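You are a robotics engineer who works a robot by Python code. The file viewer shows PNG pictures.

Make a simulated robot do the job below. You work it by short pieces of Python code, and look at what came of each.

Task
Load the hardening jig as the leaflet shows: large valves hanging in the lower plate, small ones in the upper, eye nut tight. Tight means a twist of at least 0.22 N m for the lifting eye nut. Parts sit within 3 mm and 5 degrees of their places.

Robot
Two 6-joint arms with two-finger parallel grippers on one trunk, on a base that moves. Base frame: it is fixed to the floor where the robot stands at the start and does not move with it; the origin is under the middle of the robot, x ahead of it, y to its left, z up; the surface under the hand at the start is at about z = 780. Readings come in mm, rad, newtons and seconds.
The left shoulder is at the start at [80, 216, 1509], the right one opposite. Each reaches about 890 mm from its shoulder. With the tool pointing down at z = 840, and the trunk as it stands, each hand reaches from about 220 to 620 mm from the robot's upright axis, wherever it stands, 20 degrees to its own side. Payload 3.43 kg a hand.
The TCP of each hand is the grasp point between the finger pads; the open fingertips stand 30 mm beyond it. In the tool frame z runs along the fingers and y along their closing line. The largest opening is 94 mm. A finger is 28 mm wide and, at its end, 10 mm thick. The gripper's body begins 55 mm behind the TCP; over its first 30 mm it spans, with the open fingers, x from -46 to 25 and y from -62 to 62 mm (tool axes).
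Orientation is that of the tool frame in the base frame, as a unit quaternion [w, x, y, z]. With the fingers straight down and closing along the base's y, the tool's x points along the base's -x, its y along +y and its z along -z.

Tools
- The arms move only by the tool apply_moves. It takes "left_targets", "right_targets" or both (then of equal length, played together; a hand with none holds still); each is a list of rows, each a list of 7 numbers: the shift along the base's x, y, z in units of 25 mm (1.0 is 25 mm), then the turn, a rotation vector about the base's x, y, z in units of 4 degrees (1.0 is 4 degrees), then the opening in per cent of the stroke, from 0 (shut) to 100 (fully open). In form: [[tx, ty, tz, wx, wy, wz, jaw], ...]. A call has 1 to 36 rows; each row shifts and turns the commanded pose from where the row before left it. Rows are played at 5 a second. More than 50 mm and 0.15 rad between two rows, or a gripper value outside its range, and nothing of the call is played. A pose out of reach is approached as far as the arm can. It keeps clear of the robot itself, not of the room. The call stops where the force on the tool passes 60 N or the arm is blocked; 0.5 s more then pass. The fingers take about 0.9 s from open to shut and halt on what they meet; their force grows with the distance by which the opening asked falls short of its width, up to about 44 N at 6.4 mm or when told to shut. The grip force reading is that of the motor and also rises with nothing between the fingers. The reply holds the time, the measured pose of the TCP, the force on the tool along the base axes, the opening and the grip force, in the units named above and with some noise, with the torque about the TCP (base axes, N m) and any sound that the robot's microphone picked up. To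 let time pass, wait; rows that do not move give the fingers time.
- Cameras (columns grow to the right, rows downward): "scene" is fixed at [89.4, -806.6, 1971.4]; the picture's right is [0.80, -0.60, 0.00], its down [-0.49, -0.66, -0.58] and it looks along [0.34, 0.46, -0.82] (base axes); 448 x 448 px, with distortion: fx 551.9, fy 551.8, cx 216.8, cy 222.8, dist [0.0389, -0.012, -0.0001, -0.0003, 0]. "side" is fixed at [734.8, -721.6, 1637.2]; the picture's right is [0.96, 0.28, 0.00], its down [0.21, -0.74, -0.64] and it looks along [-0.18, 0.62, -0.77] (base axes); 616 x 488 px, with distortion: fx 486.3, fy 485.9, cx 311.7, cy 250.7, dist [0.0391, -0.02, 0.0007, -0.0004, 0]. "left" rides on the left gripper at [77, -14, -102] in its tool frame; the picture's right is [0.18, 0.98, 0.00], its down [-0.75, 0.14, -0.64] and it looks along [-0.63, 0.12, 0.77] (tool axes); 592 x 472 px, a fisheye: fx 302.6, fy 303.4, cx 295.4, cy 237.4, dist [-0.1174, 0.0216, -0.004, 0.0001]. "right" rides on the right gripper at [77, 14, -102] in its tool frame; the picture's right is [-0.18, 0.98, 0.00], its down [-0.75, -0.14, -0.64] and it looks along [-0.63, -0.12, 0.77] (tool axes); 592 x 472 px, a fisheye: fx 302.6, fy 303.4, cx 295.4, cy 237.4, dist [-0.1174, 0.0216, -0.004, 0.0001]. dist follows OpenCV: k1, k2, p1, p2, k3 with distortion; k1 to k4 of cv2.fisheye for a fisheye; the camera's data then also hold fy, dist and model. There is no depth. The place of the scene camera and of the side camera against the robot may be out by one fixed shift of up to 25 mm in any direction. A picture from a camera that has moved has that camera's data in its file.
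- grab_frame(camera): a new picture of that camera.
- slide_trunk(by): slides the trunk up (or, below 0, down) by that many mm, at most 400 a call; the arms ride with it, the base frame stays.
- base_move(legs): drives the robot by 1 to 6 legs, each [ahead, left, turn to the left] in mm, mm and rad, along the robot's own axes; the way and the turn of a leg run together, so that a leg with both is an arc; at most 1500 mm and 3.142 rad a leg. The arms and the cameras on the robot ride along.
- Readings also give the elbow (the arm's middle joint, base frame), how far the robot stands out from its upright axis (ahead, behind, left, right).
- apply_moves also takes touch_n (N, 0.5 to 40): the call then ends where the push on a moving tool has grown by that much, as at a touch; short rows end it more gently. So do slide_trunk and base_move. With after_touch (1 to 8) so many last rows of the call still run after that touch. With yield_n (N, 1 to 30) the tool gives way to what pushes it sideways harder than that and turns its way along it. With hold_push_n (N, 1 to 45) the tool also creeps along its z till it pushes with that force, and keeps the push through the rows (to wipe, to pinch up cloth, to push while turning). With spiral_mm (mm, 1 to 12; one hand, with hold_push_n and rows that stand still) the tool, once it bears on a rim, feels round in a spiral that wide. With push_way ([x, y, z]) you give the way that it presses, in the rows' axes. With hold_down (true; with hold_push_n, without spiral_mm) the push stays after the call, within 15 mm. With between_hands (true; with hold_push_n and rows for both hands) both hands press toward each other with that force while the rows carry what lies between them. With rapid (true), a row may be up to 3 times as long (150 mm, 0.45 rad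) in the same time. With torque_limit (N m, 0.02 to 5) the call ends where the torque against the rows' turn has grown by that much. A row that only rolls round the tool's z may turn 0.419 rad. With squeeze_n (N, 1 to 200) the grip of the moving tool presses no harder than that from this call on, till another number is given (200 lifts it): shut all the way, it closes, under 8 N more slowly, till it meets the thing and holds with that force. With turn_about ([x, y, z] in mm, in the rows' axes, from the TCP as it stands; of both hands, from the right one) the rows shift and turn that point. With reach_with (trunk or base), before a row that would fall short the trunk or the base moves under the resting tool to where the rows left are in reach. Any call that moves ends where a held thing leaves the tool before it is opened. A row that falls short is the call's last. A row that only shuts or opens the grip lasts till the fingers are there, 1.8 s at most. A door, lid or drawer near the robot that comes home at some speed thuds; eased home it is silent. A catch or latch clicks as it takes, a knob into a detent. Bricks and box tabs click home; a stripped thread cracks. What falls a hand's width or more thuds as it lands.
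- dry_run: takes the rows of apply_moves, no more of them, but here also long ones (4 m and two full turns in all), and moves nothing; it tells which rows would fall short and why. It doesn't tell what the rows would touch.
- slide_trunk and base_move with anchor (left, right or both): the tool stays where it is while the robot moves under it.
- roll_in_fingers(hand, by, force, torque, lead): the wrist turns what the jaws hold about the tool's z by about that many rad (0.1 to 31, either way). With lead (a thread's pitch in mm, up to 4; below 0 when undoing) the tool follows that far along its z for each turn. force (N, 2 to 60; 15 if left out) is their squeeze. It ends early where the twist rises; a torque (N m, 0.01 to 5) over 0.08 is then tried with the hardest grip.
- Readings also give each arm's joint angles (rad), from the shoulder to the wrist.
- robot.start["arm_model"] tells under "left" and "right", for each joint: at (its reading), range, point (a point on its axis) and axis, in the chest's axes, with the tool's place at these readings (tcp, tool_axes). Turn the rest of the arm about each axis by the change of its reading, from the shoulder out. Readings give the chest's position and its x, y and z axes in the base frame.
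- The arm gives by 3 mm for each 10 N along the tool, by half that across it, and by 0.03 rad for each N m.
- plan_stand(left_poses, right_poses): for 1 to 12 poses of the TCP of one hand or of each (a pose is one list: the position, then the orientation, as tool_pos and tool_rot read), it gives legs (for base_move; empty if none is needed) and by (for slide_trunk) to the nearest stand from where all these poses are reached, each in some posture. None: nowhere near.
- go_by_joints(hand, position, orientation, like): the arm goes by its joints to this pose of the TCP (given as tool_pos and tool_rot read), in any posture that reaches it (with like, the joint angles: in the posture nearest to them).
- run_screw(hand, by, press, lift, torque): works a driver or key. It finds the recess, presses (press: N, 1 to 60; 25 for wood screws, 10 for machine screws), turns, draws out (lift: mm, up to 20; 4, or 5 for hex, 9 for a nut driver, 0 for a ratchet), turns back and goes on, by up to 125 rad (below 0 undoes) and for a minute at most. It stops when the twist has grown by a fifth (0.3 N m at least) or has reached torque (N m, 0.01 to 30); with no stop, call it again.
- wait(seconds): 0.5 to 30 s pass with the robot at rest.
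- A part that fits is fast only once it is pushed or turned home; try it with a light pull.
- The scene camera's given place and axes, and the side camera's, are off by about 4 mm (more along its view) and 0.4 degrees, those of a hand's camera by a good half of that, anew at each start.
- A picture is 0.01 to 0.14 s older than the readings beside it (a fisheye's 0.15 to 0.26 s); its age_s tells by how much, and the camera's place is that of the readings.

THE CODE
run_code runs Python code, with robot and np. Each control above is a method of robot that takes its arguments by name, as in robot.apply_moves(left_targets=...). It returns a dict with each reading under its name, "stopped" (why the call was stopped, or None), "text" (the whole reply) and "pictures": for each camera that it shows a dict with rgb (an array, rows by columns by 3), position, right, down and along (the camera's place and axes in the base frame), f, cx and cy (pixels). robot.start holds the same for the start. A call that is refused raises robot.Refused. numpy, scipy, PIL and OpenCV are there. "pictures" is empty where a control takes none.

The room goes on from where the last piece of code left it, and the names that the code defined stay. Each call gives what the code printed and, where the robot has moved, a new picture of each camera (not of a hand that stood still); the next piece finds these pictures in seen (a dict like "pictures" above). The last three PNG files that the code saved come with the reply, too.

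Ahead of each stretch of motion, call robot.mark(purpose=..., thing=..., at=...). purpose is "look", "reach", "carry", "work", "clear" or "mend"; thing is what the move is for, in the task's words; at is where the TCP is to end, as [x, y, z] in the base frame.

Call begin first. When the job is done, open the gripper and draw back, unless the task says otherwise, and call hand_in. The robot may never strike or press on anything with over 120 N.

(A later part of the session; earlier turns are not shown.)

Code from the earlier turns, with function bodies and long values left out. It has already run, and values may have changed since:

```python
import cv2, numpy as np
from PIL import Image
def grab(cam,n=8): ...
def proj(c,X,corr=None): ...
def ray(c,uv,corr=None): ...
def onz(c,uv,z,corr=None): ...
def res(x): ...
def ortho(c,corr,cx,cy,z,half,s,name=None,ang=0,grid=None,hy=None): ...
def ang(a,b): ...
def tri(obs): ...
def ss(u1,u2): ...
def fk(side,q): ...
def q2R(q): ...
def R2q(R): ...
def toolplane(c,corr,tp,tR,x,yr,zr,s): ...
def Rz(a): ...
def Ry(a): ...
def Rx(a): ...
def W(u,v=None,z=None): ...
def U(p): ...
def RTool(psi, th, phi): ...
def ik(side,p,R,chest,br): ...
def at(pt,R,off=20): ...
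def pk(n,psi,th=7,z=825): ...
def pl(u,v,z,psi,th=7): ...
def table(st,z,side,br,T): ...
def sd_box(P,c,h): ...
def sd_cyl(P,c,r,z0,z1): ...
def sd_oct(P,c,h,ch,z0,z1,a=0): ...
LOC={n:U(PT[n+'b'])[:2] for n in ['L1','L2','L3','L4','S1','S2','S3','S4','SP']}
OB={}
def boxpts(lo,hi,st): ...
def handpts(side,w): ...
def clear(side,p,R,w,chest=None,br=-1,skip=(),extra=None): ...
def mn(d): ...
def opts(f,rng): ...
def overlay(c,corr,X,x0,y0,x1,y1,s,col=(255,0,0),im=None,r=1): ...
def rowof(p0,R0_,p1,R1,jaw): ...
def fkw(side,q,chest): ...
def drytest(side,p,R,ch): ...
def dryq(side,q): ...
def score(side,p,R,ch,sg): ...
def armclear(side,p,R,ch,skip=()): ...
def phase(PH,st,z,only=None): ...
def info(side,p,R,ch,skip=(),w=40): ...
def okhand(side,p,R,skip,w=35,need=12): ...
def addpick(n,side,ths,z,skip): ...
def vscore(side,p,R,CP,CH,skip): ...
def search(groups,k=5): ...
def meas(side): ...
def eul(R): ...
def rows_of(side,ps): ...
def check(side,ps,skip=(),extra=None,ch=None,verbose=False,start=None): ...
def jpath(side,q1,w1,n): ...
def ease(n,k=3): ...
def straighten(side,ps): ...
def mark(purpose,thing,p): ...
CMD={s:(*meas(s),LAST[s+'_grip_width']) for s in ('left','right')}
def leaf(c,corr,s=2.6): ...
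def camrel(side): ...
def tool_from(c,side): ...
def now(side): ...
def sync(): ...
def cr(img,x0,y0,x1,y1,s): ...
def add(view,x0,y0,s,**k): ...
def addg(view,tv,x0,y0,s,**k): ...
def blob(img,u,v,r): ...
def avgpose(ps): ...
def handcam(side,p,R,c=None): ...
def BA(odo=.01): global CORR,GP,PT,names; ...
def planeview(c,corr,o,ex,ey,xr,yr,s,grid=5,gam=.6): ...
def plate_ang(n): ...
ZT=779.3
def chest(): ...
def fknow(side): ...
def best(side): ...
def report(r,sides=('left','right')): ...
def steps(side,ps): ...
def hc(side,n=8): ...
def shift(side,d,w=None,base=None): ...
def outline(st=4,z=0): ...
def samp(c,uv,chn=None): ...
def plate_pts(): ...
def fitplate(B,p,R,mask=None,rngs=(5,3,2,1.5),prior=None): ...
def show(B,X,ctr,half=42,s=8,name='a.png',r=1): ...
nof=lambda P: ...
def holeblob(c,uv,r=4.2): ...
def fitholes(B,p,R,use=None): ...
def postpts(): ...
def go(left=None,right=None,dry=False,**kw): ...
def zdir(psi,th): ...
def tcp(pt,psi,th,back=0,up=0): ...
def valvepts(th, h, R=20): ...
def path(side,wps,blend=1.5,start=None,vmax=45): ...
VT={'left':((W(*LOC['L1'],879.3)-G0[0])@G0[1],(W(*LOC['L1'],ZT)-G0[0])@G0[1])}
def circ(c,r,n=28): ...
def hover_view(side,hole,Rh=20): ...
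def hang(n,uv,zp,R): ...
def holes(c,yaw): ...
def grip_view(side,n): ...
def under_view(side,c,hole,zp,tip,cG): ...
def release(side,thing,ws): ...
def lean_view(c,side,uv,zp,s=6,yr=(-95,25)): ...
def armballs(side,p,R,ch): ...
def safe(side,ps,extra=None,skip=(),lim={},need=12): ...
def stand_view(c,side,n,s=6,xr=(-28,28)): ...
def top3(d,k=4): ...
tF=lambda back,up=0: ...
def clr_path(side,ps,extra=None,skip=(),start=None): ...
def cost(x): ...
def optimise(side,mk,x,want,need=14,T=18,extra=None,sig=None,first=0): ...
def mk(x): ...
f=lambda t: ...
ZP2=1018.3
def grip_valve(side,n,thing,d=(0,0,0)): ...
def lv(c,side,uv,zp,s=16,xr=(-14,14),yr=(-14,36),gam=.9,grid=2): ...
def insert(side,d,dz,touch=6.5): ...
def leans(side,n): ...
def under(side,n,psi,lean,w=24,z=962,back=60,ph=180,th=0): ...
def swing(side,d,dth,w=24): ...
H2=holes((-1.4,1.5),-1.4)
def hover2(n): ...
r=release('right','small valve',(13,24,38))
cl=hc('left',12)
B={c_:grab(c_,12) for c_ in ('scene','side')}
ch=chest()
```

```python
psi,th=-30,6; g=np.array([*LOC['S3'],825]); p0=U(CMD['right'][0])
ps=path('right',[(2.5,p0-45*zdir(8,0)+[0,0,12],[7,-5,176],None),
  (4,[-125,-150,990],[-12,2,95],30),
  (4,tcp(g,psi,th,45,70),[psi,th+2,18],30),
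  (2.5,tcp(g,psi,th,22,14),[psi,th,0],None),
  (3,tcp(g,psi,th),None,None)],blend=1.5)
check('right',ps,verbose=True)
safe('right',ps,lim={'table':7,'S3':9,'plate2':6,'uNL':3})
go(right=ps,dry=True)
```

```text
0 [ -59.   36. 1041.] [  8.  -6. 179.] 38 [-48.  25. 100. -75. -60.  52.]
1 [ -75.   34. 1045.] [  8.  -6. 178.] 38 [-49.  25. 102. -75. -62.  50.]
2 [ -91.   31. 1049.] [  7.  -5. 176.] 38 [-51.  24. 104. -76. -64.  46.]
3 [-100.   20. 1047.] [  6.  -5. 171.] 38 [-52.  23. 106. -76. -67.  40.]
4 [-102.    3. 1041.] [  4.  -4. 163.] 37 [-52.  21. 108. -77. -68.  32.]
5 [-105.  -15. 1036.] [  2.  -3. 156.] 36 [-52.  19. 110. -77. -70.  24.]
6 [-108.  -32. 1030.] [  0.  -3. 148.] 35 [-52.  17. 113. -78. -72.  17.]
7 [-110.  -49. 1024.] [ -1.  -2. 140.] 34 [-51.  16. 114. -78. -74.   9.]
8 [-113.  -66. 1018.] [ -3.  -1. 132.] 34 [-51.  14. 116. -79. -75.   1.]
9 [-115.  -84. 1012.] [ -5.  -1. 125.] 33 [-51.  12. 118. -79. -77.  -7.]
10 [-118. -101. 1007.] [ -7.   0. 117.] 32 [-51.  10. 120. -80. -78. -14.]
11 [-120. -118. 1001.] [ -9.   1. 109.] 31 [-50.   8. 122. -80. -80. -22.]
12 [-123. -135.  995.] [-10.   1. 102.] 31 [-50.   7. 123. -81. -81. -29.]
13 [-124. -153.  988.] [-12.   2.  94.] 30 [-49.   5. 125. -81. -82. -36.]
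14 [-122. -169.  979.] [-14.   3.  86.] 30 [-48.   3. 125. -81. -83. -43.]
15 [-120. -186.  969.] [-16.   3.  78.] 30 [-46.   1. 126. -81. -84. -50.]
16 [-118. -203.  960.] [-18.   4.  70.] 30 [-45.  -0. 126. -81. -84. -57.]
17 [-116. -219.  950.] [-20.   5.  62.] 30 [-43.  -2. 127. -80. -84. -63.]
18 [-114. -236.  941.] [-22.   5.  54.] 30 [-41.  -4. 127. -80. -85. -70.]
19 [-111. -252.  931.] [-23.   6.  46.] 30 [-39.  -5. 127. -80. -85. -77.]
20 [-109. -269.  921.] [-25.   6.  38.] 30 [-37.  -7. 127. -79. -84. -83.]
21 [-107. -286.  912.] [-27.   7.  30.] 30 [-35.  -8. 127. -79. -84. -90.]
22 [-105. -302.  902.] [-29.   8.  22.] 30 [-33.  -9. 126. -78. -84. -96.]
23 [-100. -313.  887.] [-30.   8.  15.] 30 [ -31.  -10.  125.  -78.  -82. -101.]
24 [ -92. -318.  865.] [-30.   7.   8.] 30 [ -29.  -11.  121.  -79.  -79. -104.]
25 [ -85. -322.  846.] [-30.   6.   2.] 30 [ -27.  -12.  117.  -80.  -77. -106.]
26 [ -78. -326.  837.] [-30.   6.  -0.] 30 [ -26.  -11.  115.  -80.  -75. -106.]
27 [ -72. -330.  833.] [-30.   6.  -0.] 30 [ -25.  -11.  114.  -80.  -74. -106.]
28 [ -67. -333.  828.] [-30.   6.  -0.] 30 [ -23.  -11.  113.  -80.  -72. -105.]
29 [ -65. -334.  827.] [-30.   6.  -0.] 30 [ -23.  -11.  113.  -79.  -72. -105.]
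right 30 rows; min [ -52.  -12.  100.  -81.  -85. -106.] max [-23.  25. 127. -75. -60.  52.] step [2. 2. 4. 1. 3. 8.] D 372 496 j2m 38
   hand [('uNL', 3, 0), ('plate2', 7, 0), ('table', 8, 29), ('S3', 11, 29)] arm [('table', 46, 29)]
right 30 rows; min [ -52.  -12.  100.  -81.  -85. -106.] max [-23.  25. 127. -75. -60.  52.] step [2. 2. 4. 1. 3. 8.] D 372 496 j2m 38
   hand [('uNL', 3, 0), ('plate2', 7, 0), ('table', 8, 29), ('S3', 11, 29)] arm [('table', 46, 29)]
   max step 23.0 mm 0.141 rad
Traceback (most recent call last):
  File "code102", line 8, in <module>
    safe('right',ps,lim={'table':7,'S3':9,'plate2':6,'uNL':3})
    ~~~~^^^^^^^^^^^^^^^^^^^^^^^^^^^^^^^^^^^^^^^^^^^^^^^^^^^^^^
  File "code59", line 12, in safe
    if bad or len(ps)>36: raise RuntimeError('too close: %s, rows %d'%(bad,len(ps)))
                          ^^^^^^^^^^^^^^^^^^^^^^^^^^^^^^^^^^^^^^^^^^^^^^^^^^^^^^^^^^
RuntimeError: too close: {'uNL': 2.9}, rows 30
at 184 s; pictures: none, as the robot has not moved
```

```python
safe('right',ps,lim={'table':7,'S3':9,'plate2':6,'uNL':2.5})
mark('reach','small valve',ps[-1][0]); r=go(right=ps)
c=grip_view('right','S3')
B={c_:grab(c_,12) for c_ in ('scene','side')}; cl=hc('left',12)
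Image.fromarray(np.hstack([lean_view(cc,s,H2['NL'],ZP2,s=6,yr=(-105,25)) for s,cc in (('left',cl),('side',B['side']),('scene',B['scene']))])).save('a.png')
```

```text
right 30 rows; min [ -52.  -12.  100.  -81.  -85. -106.] max [-23.  25. 127. -75. -60.  52.] step [2. 2. 4. 1. 3. 8.] D 372 496 j2m 38
   hand [('uNL', 3, 0), ('plate2', 7, 0), ('table', 8, 29), ('S3', 11, 29)] arm [('table', 46, 29)]
   max step 23.0 mm 0.141 rad
t 190.6 stopped None [] trunk 328.0
  right [ -63.79 -334.9   828.37] [-30.08   5.72   0.24] err [ 0.84 -0.89  1.38] [ 0.07 -0.36 -0.1 ] rd-fk [-0.  -0.4 -1.9] 
    w 29.0 gf 0.1 F [-0.33  0.3   0.4 ] T [0.03 0.01 0.02]
stem in tool [-0.92 -0.37 17.9 ]
view right = [-0.99 -0.16]
view right = [1.   0.08]
view right = [ 0.78 -0.63]
at 191 s; pictures: scene, right, side, b.png, a.png
```

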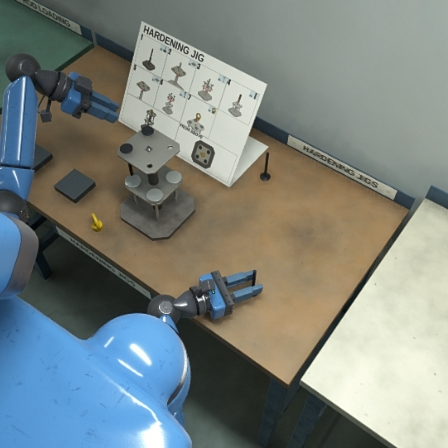

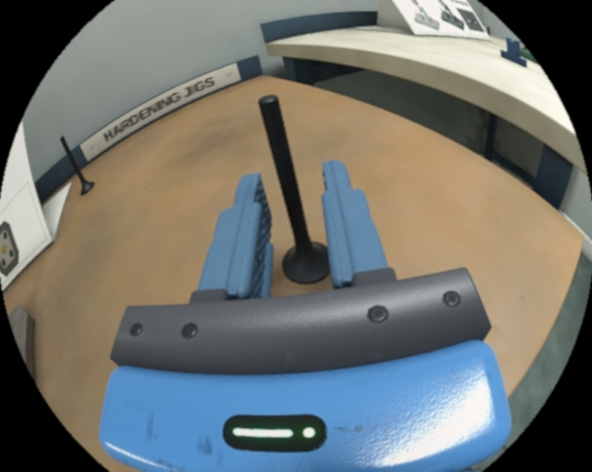

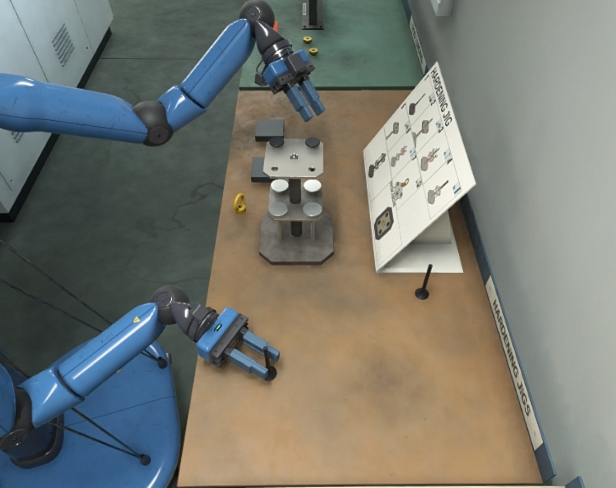

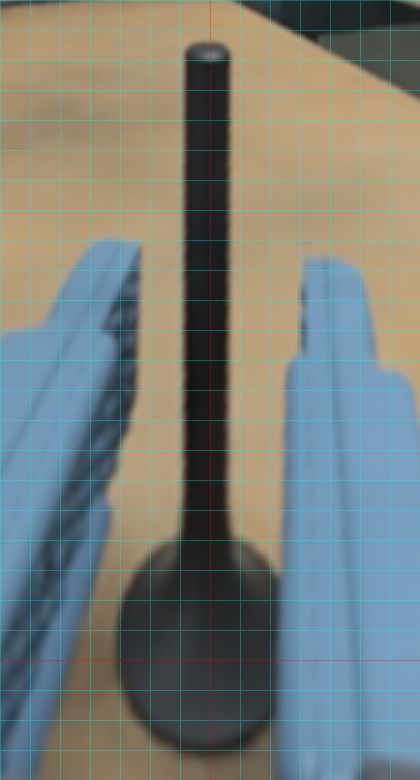

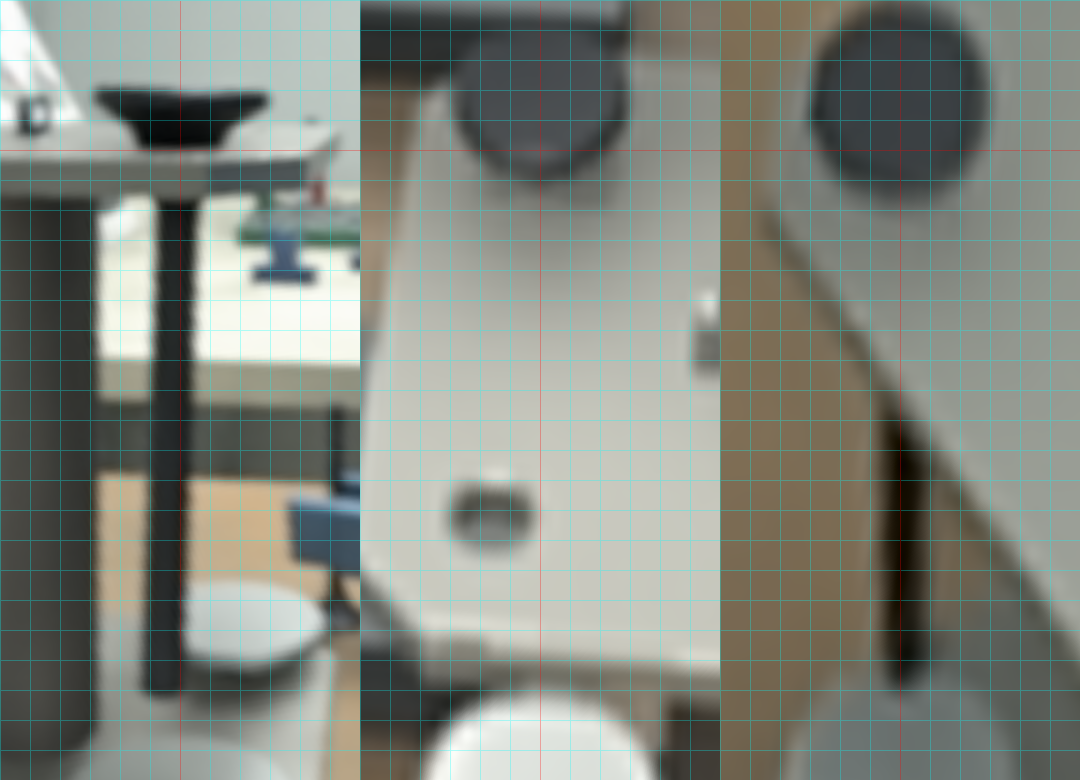

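```python
LOC['S3']=LOC['S3']+0.5*np.array([.5,.87])
c=grip_valve('right','S3','small valve',(0.9,0.4,-0.4))
print(VT['right'])
pp,tt=10,-6; gp=np.array([*H2['NR'],1040.5]); p0=U(CMD['right'][0])
ps=path('right',[(2.5,p0+[-6,4,35],[-30,6,3],None),
  (4,[-110,-240,975],[-19,2,75],None),
  (4,tcp(gp,pp,tt,22,62)+[0,-22,0],[pp-3,tt+1,168],None),
  (2.5,tcp(gp,pp,tt,2,50),[pp,tt,180],None),
  (2,tcp(gp,pp,tt,0,40),None,None)],blend=1.5)
safe('right',ps,extra=valvepts(6,46,15),lim={'table':1,'plate2':7}); go(right=ps,dry=True)
```

```text
t 191.5 stopped None [] trunk 328.0
  right [ -64.03 -334.81  827.81] [-29.55   5.7    0.13] err [-0.3  -1.2   1.23] [-0.04 -0.33  0.44] rd-fk [-0.7 -0.4 -2. ] 
    w 6.5 gf 43.8 F [ 0.29 -0.08  0.5 ] T [-0.04  0.    0.  ]
tip in tool [53.02 -0.87 12.78]
(array([53.02, -0.87, 12.78]), array([-46.49,  -0.65,  22.7 ]))
right 29 rows; min [ -44.  -11.  114.  -80.  -80. -107.] max [-23.  20. 131. -62. -59.  38.] step [2. 2. 2. 2. 2. 6.] D 352 436 j2m 38
   hand [('table', 2, 0), ('plate2', 8, 28), ('post', 38, 28), ('uNL', 53, 28)] arm [('table', 47, 0)]
   max step 18.6 mm 0.146 rad
Traceback (most recent call last):
  File "code104", line 10, in <module>
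    safe('right',ps,extra=valvepts(6,46,15),lim={'table':1,'plate2':7}); go(right=ps,dry=True)
    ~~~~^^^^^^^^^^^^^^^^^^^^^^^^^^^^^^^^^^^^^^^^^^^^^^^^^^^^^^^^^^^^^^^
  File "code59", line 12, in safe
    if bad or len(ps)>36: raise RuntimeError('too close: %s, rows %d'%(bad,len(ps)))
                          ^^^^^^^^^^^^^^^^^^^^^^^^^^^^^^^^^^^^^^^^^^^^^^^^^^^^^^^^^^
RuntimeError: too close: {'table': 0.9}, rows 29
at 192 s; pictures: scene, right, side
```

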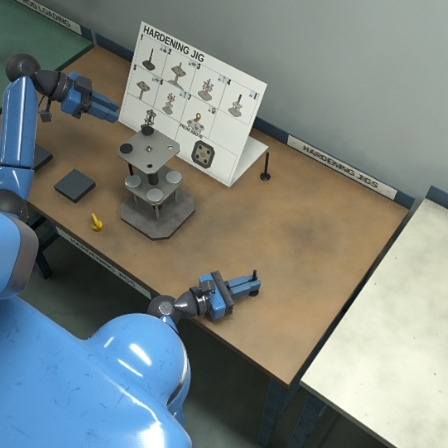

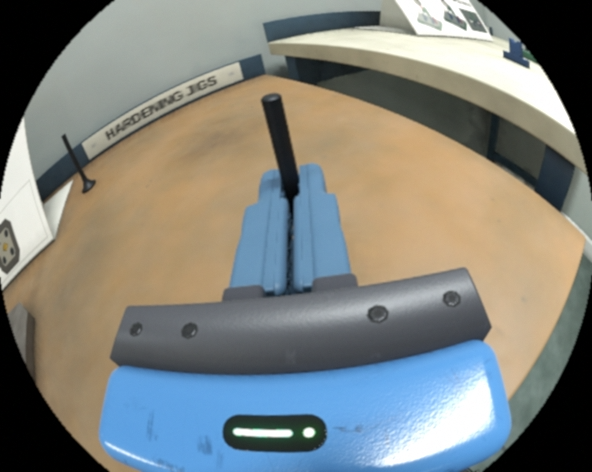

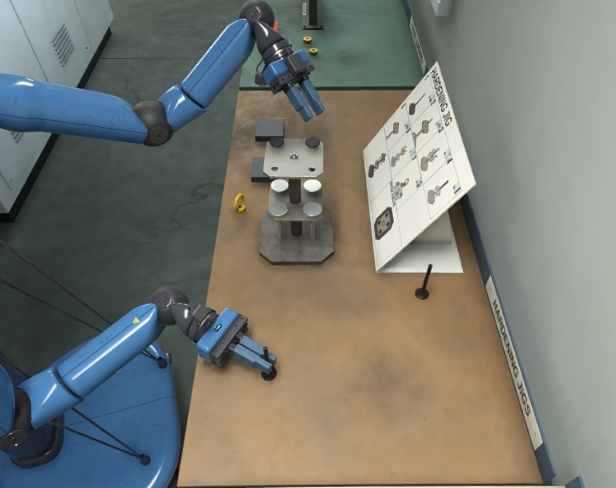

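```python
gp=np.array([*(H2['NR']+[.7,.7]),1040.5])
ps=path('right',[(2.5,p0+[-6,4,35],[-30,6,3],None),
  (4,[-110,-240,975],[-19,2,75],None),
  (4,tcp(gp,pp,tt,22,62)+[0,-22,0],[pp-3,tt+1,168],None),
  (2.5,tcp(gp,pp,tt,2,50),[pp,tt,180],None),
  (2,tcp(gp,pp,tt,0,39),None,None)],blend=1.5)
safe('right',ps,extra=valvepts(6,46,15),lim={'table':0.5,'plate2':6})
mark('carry','small valve',W(tcp(gp,pp,tt))); r=go(right=ps)
B,c,cl=hover2('NR')
```

```text
right 29 rows; min [ -44.  -11.  114.  -80.  -80. -107.] max [-23.  20. 131. -62. -59.  38.] step [2. 2. 2. 2. 2. 7.] D 352 436 j2m 38
   hand [('table', 2, 0), ('plate2', 7, 28), ('post', 36, 28), ('uNL', 52, 28)] arm [('table', 47, 0)]
   max step 18.6 mm 0.146 rad
t 197.5 stopped None [] trunk 328.0
  right [ -56.72  -38.05 1078.16] [   9.91   -5.93 -179.85] err [-0.54 -1.86  0.64] [ 0.13  0.1  -0.08] rd-fk [-0.4 -0.8 -1.1] 
    w 6.4 gf 43.9 F [-0.46  0.55  0.1 ] T [-0.02  0.01  0.02]
tip [ -38.83  -34.79 1026.75] hole [-38.27 -33.61]
scene view right = [ 0.74 -0.67]
side view right = [1.   0.09]
right view right = [ 0.06 -1.  ]
left view right = [-0.99 -0.11]
at 198 s; pictures: scene, right, side, a.png
```

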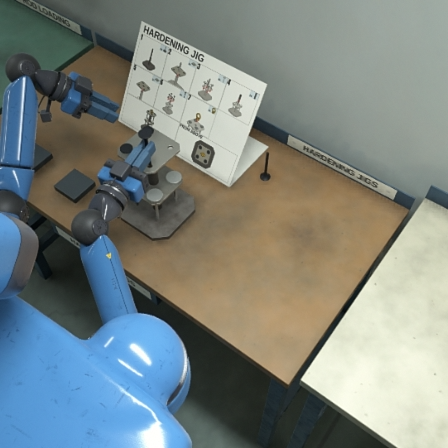

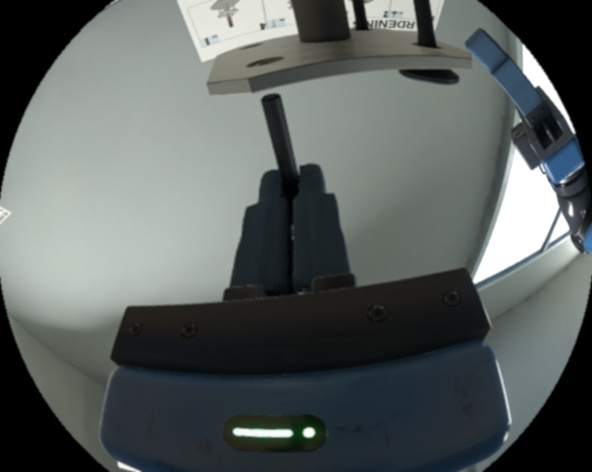

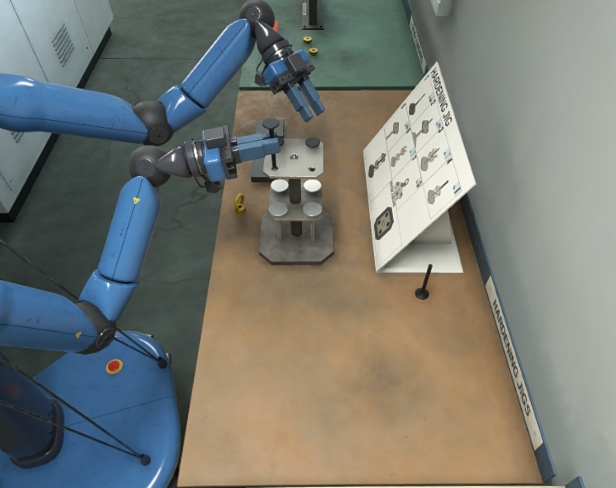

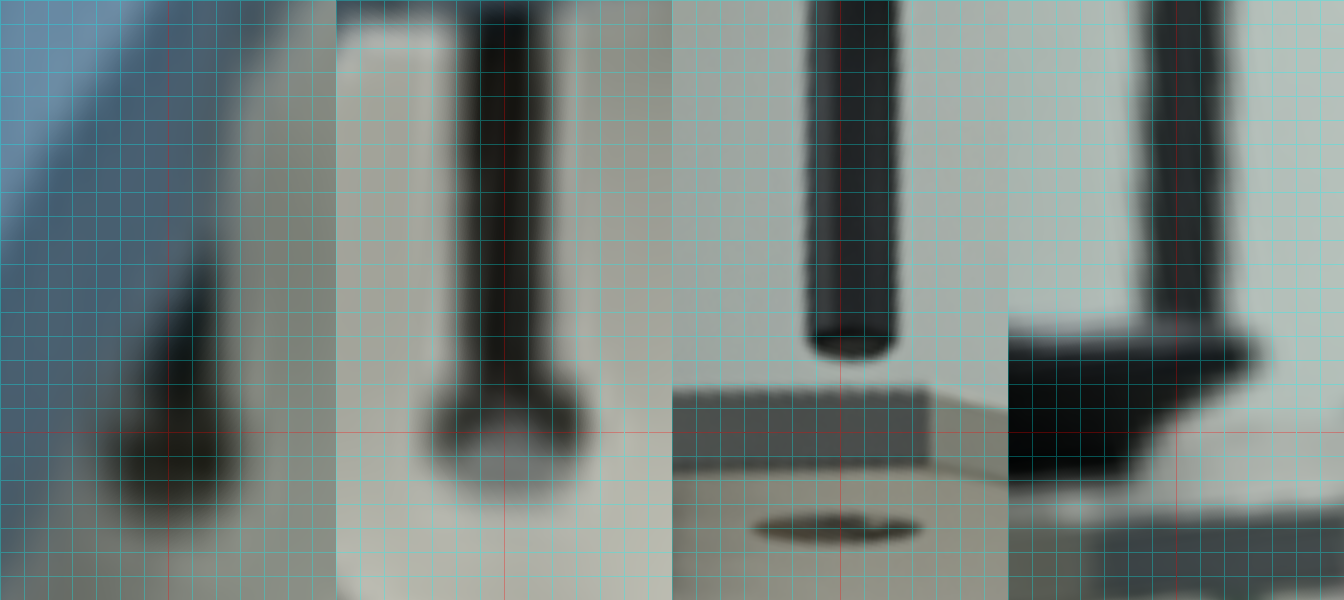

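```python
r=insert('right',(0.2,1.0),38.5)
tp,tR=best('right'); print('tip',U(tp+tR@(VT['right'][0]*[1,0,1])))
F=[v for k,v in r.items() if k.startswith('right') and 'force' in k and np.ndim(v)==1]; print(F)
if r['ok'] and np.linalg.norm(F[0])<4:
    r=release('right','small valve',(13,24,38))
    c,B=leans('right','NR'); hang('uNR',H2['NR'],ZP2-1,15)
    cl=hc('left',12)
    Image.fromarray(np.hstack([lean_view(cl,'left',H2[n],ZP2,s=6,yr=(-105,25)) for n in ('NR','NL','FL')])).save('b.png')
```

```text
t 200.2 stopped None [] trunk 328.0
  right [ -56.48  -37.63 1039.28] [   9.9    -5.91 -179.85] err [-0.51 -2.44  0.26] [ 0.13  0.11 -0.08] rd-fk [-0.1 -0.3 -1.2] 
    w 6.4 gf 43.9 F [-0.07  0.12 -0.9 ] T [-0.01  0.    0.  ]
tip [-38.61 -34.37 987.86]
[[-0.1, 0.1, -0.9]]
t 202.2 stopped None [] trunk 328.0
  right [ -56.42  -37.4  1039.54] [   9.92   -5.84 -179.9 ] err [-0.45 -2.21  0.52] [ 0.07  0.18 -0.07] rd-fk [-0.4 -0.5 -1.5] 
    w 37.8 gf 0.0 F [ 0.16 -0.15  0.3 ] T [ 0.01 -0.03  0.01]
view right = [ 0.05 -1.  ]
view right = [1.   0.09]
view right = [ 0.74 -0.67]
view right = [-0.99 -0.11]
view right = [-0.99 -0.16]
view right = [-0.9  -0.44]
at 202 s; pictures: scene, right, side, a.png, b.png
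```

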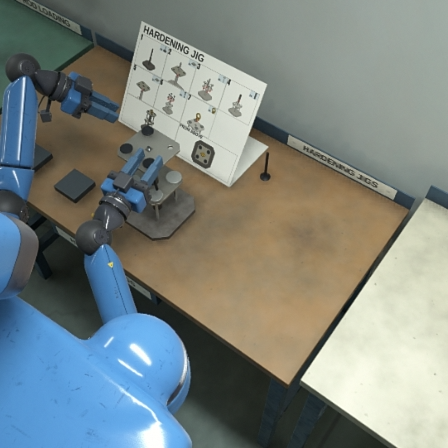

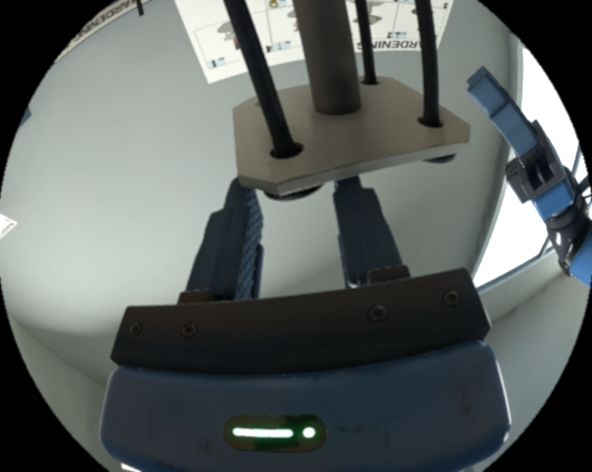

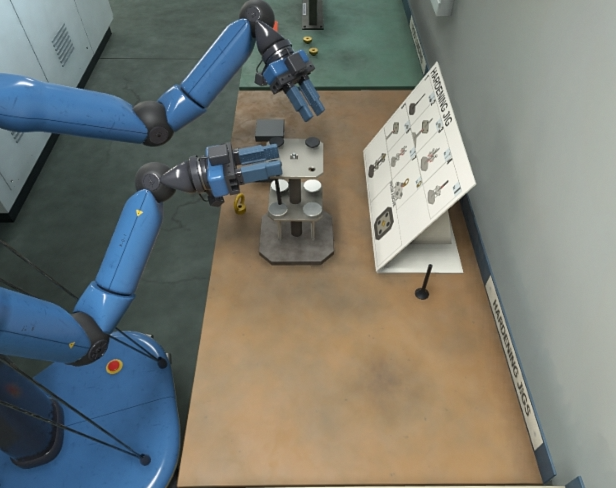

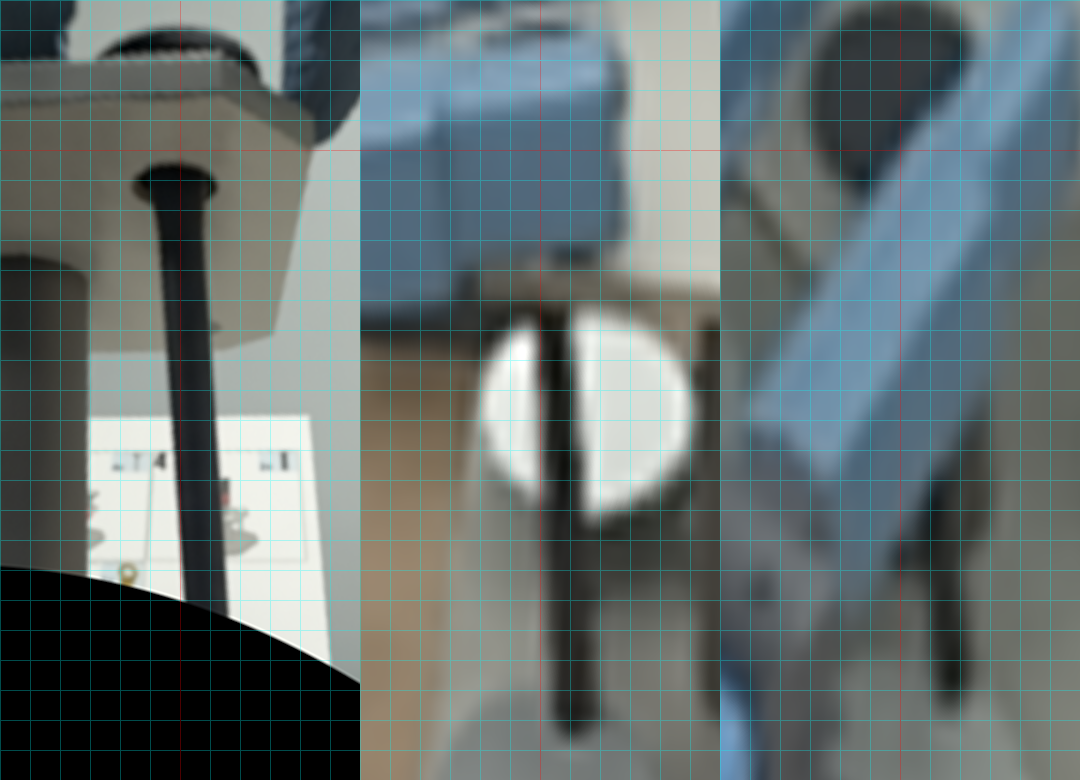

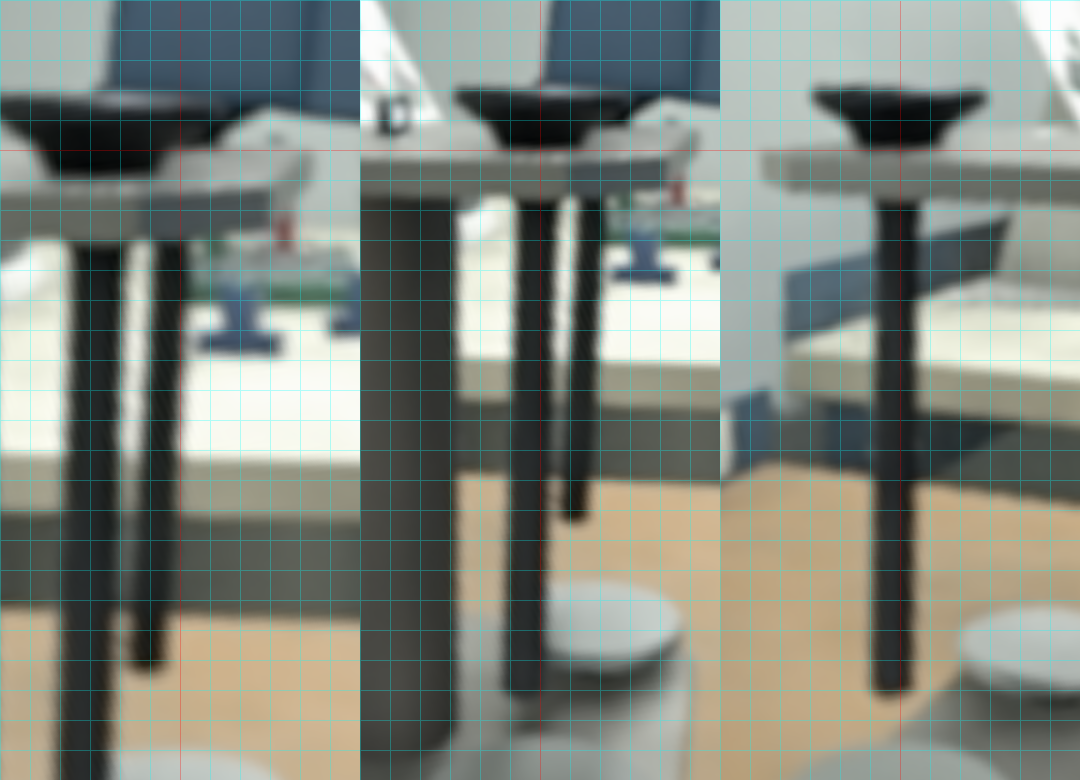

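```python
ch=chest(); lean=np.array([3.7,-3.9])
for psi in (15,25,30,35,41):
    s=np.array([*(H2['NR']+np.tan(np.radians(lean))*(ZP2-3-962)*.4),962])
    print(psi,info('right',W(tcp(s,psi,0)),RTool(psi,0,180),ch,('uNR',),26),info('right',W(tcp(s,psi,0,56,4)),RTool(psi,0,180),ch,('uNR',),26))
ps=under('right','NR',30,lean*0,w=28)
check('right',ps,verbose=True)
```

```text
15 (array([-40.,   9., 112., -60., -51.,  48.]), 442, ('table', 124), ('post', 20)) (array([-46.,   4., 120., -64., -57.,  49.]), 406, ('table', 157), ('plate2', 40))
25 (array([-35.,   6., 116., -44., -41.,  36.]), 423, ('table', 118), ('post', 24)) (array([-40.,  -1., 125., -48., -46.,  38.]), 380, ('table', 151), ('plate2', 40))
30 (array([-32.,   5., 118., -33., -37.,  28.]), 416, ('table', 114), ('post', 25)) (array([-36.,  -3., 127., -37., -41.,  30.]), 370, ('table', 146), ('plate2', 40))
35 (array([-29.,   4., 119., -21., -34.,  17.]), 412, ('table', 110), ('post', 27)) (array([-31.,  -4., 129., -23., -37.,  19.]), 364, ('table', 141), ('plate2', 39))
41 (array([-25.,   3., 119.,  -3., -33.,   3.]), 409, ('table', 103), ('post', 28)) (array([-26.,  -5., 129.,  -3., -35.,   3.]), 361, ('table', 132), ('plate2', 39))
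0 [ -63.  -37. 1040.] [ 10.  -6. 180.] 38 [-43.  15. 115. -66. -57.  44.]
1 [ -83.  -40. 1041.] [ 10.  -5. 180.] 38 [-46.  14. 118. -66. -60.  43.]
2 [-104.  -44. 1041.] [ 10.  -3. 180.] 38 [-48.  13. 121. -67. -63.  41.]
3 [-112.  -51. 1028.] [ 14.  -2. 180.] 36 [-48.   9. 124. -63. -61.  40.]
4 [-109.  -59. 1004.] [ 20.  -1. 180.] 33 [-44.   4. 126. -54. -54.  38.]
5 [-105.  -66.  980.] [ 26.  -1. 180.] 30 [-39.  -0. 127. -45. -46.  34.]
6 [-97. -67. 967.] [ 30.  -0. 180.] 28 [-36.  -2. 126. -38. -41.  30.]
7 [-84. -60. 964.] [ 30.  -0. 180.] 28 [-35.   0. 124. -36. -40.  29.]
8 [-71. -52. 963.] [ 30.  -0. 180.] 28 [-34.   2. 121. -35. -39.  29.]
9 [-59. -46. 962.] [ 30.  -0. 180.] 28 [-33.   4. 119. -34. -38.  28.]
10 [-55. -43. 962.] [ 30.  -0. 180.] 28 [-33.   5. 118. -34. -38.  28.]
right 11 rows; min [-48.  -2. 115. -67. -63.  28.] max [-33.  15. 127. -34. -38.  44.] step [ 5.  5.  3. 10.  8.  4.] D 371 428 j2m 48
   hand [('uNR', 2, 0), ('plate2', 7, 0), ('post', 25, 0), ('uNL', 25, 0)] arm []
at 202 s; pictures: none, as the robot has not moved
```

```python
ps=under('right','NR',36,np.array([-.7,1.2]),w=30)
safe('right',ps,lim={'uNR':1.5,'plate2':6})
mark('mend','small valve',ps[-1][0]); r=go(right=ps)
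c,B=leans('right','NR')
tp,tR=best('right'); print('plumb line in tool',(W(*H2['NR'],962)-tp)@tR)
```

```text
right 11 rows; min [-48.  -3. 115. -66. -63.  16.] max [-29.  15. 129. -19. -34.  44.] step [ 6.  6.  3. 15.  9.  9.] D 363 428 j2m 46
   hand [('uNR', 2, 0), ('plate2', 7, 0), ('post', 25, 0), ('uNL', 25, 0)] arm []
   max step 25.7 mm 0.140 rad
t 204.6 stopped None [] trunk 328.0
  right [-54.87 -45.16 963.43] [  35.6    -0.15 -179.67] err [-0.58 -1.5   1.43] [ 0.36  0.07 -0.4 ] rd-fk [-1.4  0.1 -0.4] 
    w 31.2 gf 0.0 F [ 0.12  1.11 -0.4 ] T [ 0.01  0.02 -0.02]
view right = [ 0.48 -0.88]
view right = [1.   0.09]
view right = [ 0.74 -0.67]
plumb line in tool [ 1.48 -0.28 20.22]
at 205 s; pictures: scene, right, side, a.png
```

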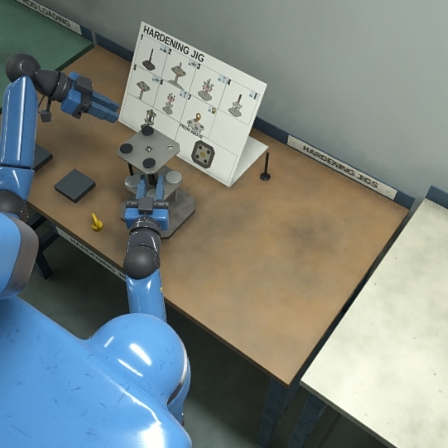

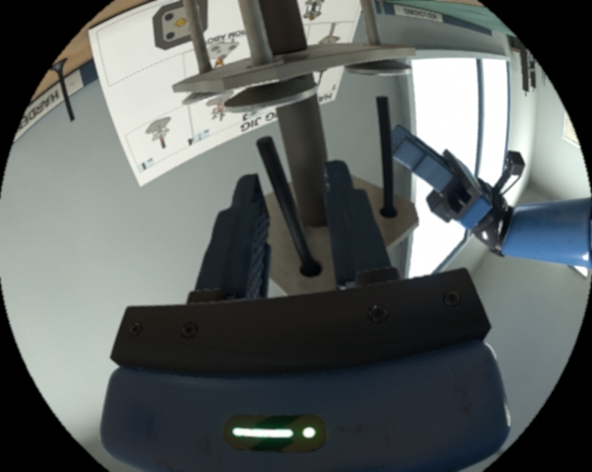

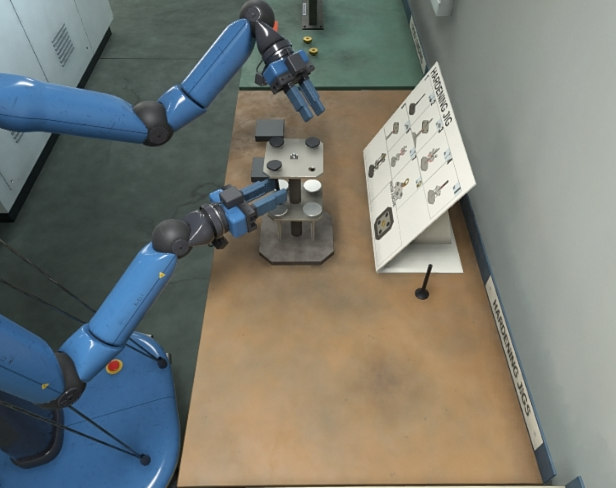

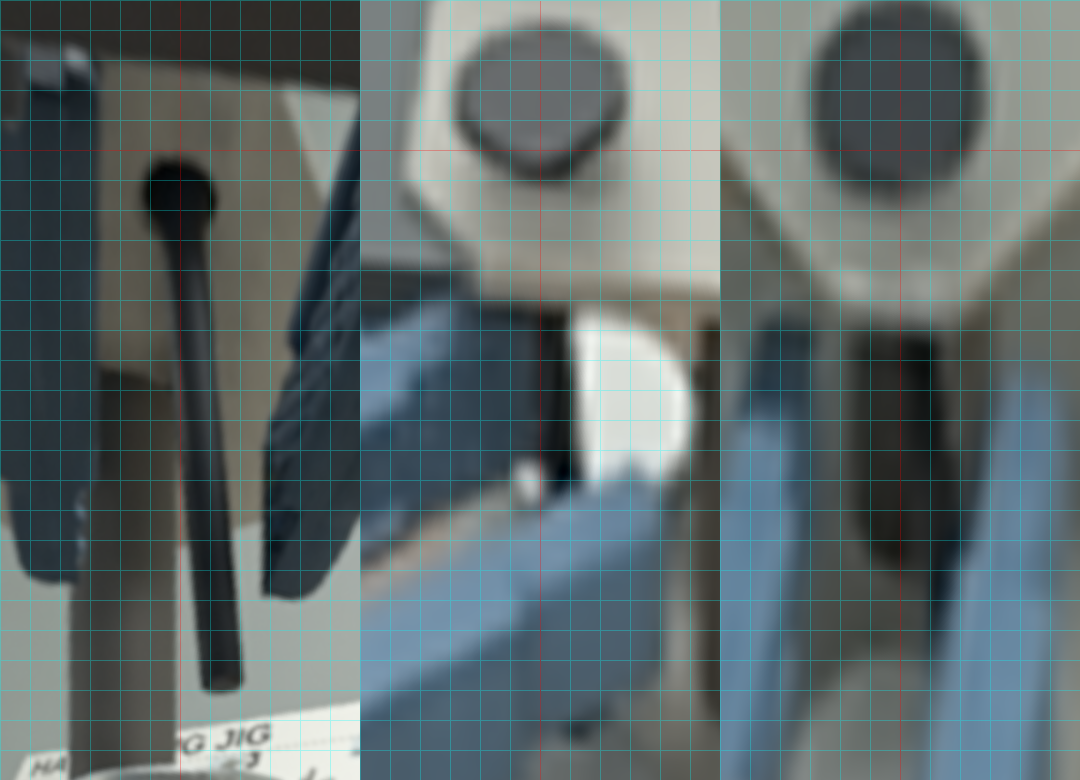

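```python
mark('mend','small valve',CMD['right'][0])
r=go(right=[shift('right',[0,0,0],w) for w in (18,13,8.2,26)])
c,B=leans('right','NR'); cl=hc('left',12)
Image.fromarray(np.hstack([lean_view(cl,'left',H2[n],ZP2,s=6,yr=(-105,25)) for n in ('NR','FL')]+[lean_view(c,'right',H2['NL'],ZP2,s=6,yr=(-105,25))])).save('b.png')
```

```text
t 206.4 stopped None [] trunk 328.0
  right [-54.97 -45.19 963.04] [  35.57   -0.11 -179.68] err [-0.68 -1.53  1.04] [ 0.33  0.1  -0.43] rd-fk [-1.4 -0.3 -0.6] 
    w 25.9 gf 0.1 F [ 0.11 -0.34 -0.1 ] T [ 0.01  0.02 -0.03]
view right = [ 0.48 -0.88]
view right = [1.   0.09]
view right = [ 0.74 -0.67]
view right = [-0.99 -0.11]
view right = [-0.9  -0.44]
view right = [ 0.77 -0.64]
at 206 s; pictures: scene, right, side, a.png, b.png
```

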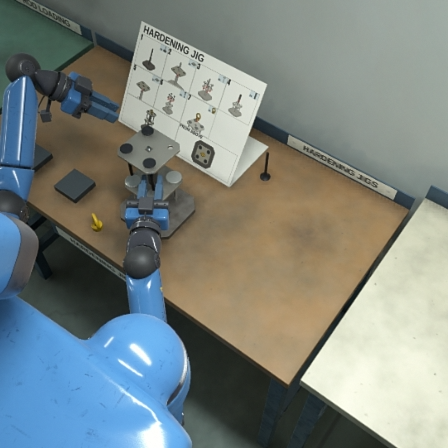

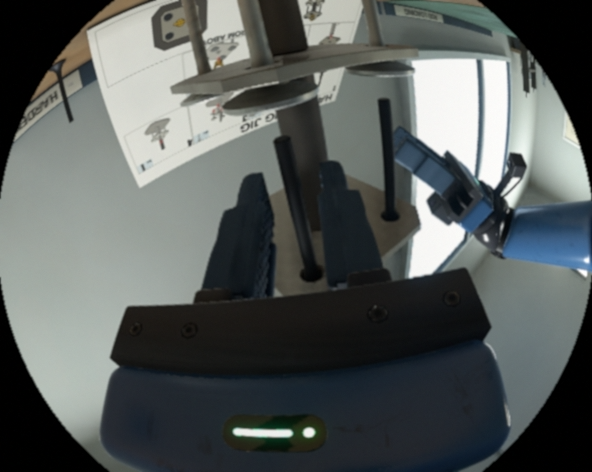

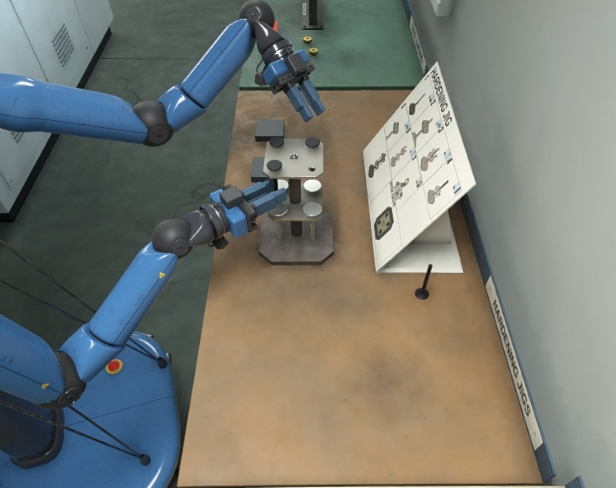

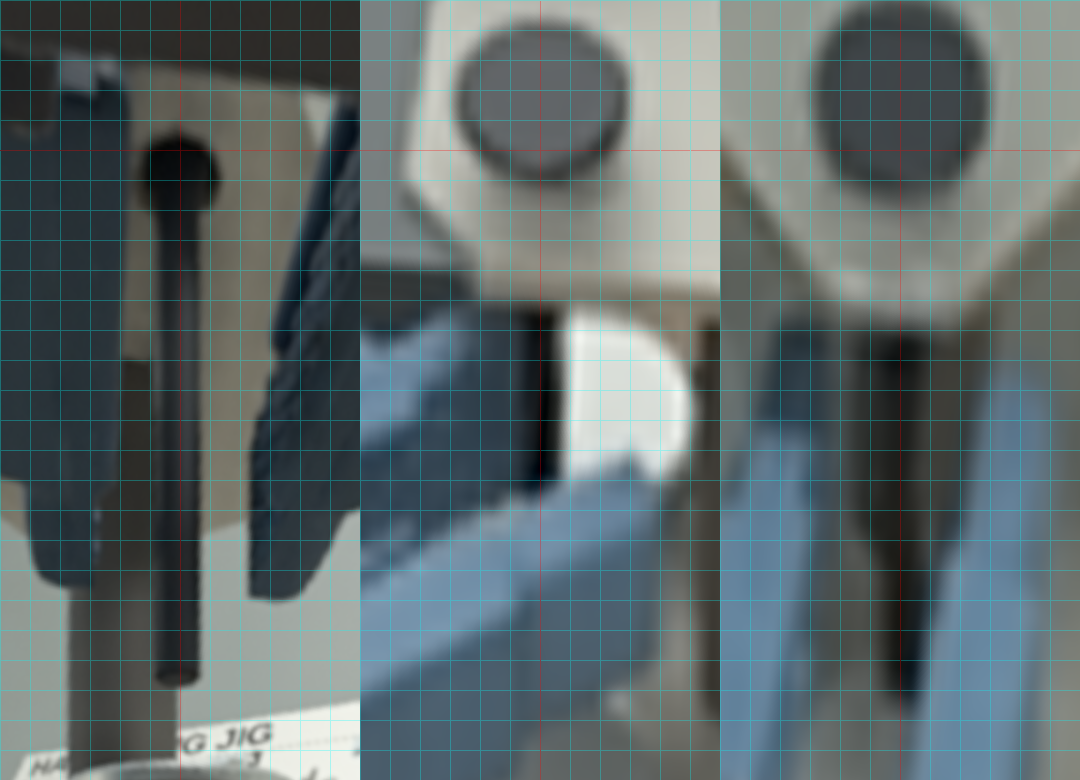

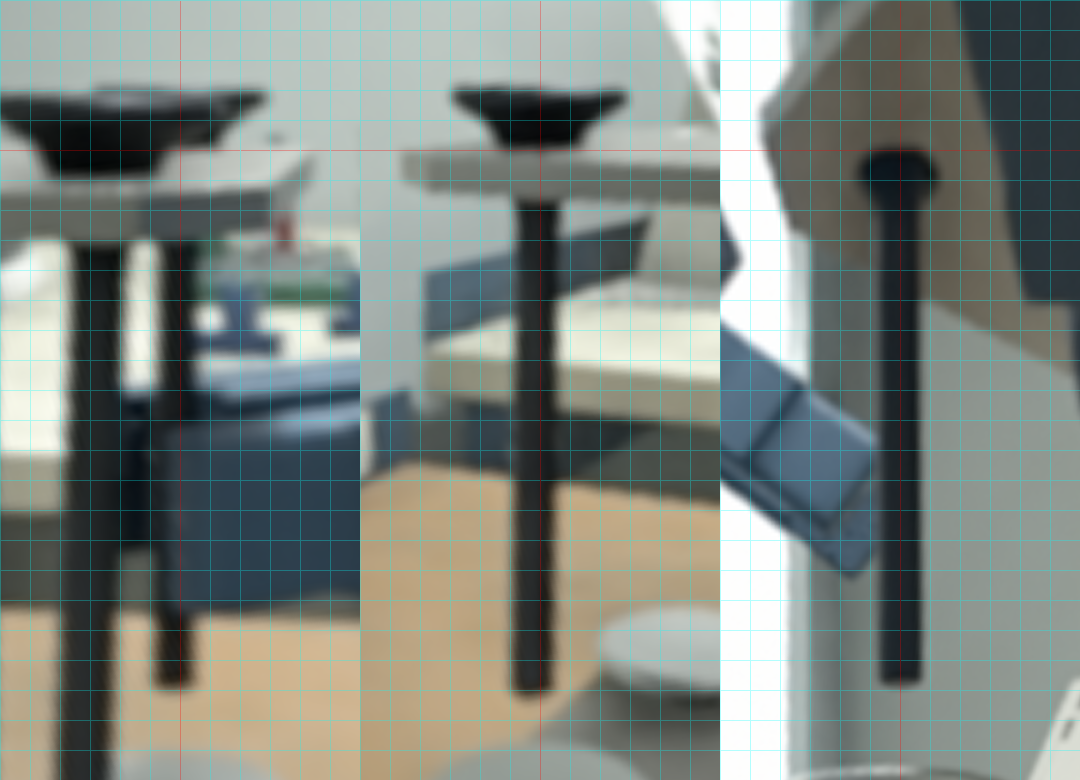

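```python
ch=chest()
for th in (6,8):
  for psi in (25,32,40,48):
    g=np.array([*LOC['S4'],825]); print('pick',psi,th,info('right',W(tcp(g,psi,th)),RTool(psi,th,0),ch,('S4',),30), top3(clear('right',W(tcp(g,psi,th)),RTool(psi,th,0),30,skip=('S4',))))
for th in (6,):
  for psi in (45,55,65,75):
    g=np.array([*H2['FR'],1041]); print('place',psi,th,info('right',W(tcp(g,psi,-th)),RTool(psi,-th,180),ch,(),38), top3(clear('right',W(tcp(g,psi,-th)),RTool(psi,-th,180),38)), info('right',W(tcp(g,psi,-th,0,40)),RTool(psi,-th,180),ch,(),38)[:2])
```

```text
pick 25 6 (array([  0.,  34.,  52.,  71.,  -9., 109.]), 643, ('table', 27), ('table', 8)) [('table', 8), ('leaflet', 35), ('base', 112), ('wall', 113)]
pick 32 6 (array([  3.,  36.,  50.,  84., -18.,  94.]), 648, ('table', 28), ('table', 8)) [('table', 8), ('leaflet', 36), ('wall', 111), ('base', 126)]
pick 40 6 (array([  6.,  39.,  44.,  90., -29.,  86.]), 659, ('table', 28), ('table', 8)) [('table', 8), ('leaflet', 36), ('wall', 109), ('base', 142)]
pick 48 6 (array([  9.,  46.,  32.,  96., -39.,  78.]), 674, ('table', 28), ('table', 8)) [('table', 8), ('leaflet', 37), ('wall', 108), ('base', 157)]
pick 25 8 (array([  0.,  34.,  54.,  52., -10., 127.]), 640, ('table', 29), ('table', 10)) [('table', 10), ('leaflet', 35), ('wall', 112), ('base', 113)]
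pick 32 8 (array([  3.,  36.,  51.,  73., -19., 105.]), 645, ('table', 34), ('table', 10)) [('table', 10), ('leaflet', 36), ('wall', 110), ('base', 126)]
pick 40 8 (array([  6.,  39.,  45.,  83., -29.,  93.]), 656, ('table', 36), ('table', 10)) [('table', 10), ('leaflet', 36), ('wall', 109), ('base', 143)]
pick 48 8 (array([  8.,  45.,  35.,  90., -39.,  83.]), 671, ('table', 36), ('table', 10)) [('table', 10), ('leaflet', 38), ('wall', 107), ('base', 157)]
place 45 6 (array([-16.,  16., 114.,  20., -35., -15.]), 436, ('table', 68), ('plate2', 1)) [('plate2', 1), ('uNR', 3), ('post', 13), ('uFL', 30)] (array([-16.,  20., 117.,  17., -42., -12.]), 422)
place 55 6 (array([-11.,  18., 111.,  43., -41., -32.]), 447, ('table', 57), ('plate2', 4)) [('plate2', 4), ('uNR', 11), ('post', 12), ('uFL', 34)] (array([-11.,  22., 114.,  38., -46., -26.]), 434)
place 65 6 (array([ -7.,  21., 106.,  60., -49., -44.]), 468, ('table', 49), ('plate2', 5)) [('plate2', 5), ('post', 11), ('uNR', 17), ('uFL', 39)] (array([ -7.,  24., 109.,  56., -52., -37.]), 455)
place 75 6 (array([ -4.,  25., 100.,  73., -57., -52.]), 495, ('table', 48), ('plate2', 5)) [('plate2', 5), ('post', 12), ('uNR', 21), ('uFL', 43)] (array([ -4.,  28., 103.,  70., -59., -45.]), 483)
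at 206 s; pictures: none, as the robot has not moved
```

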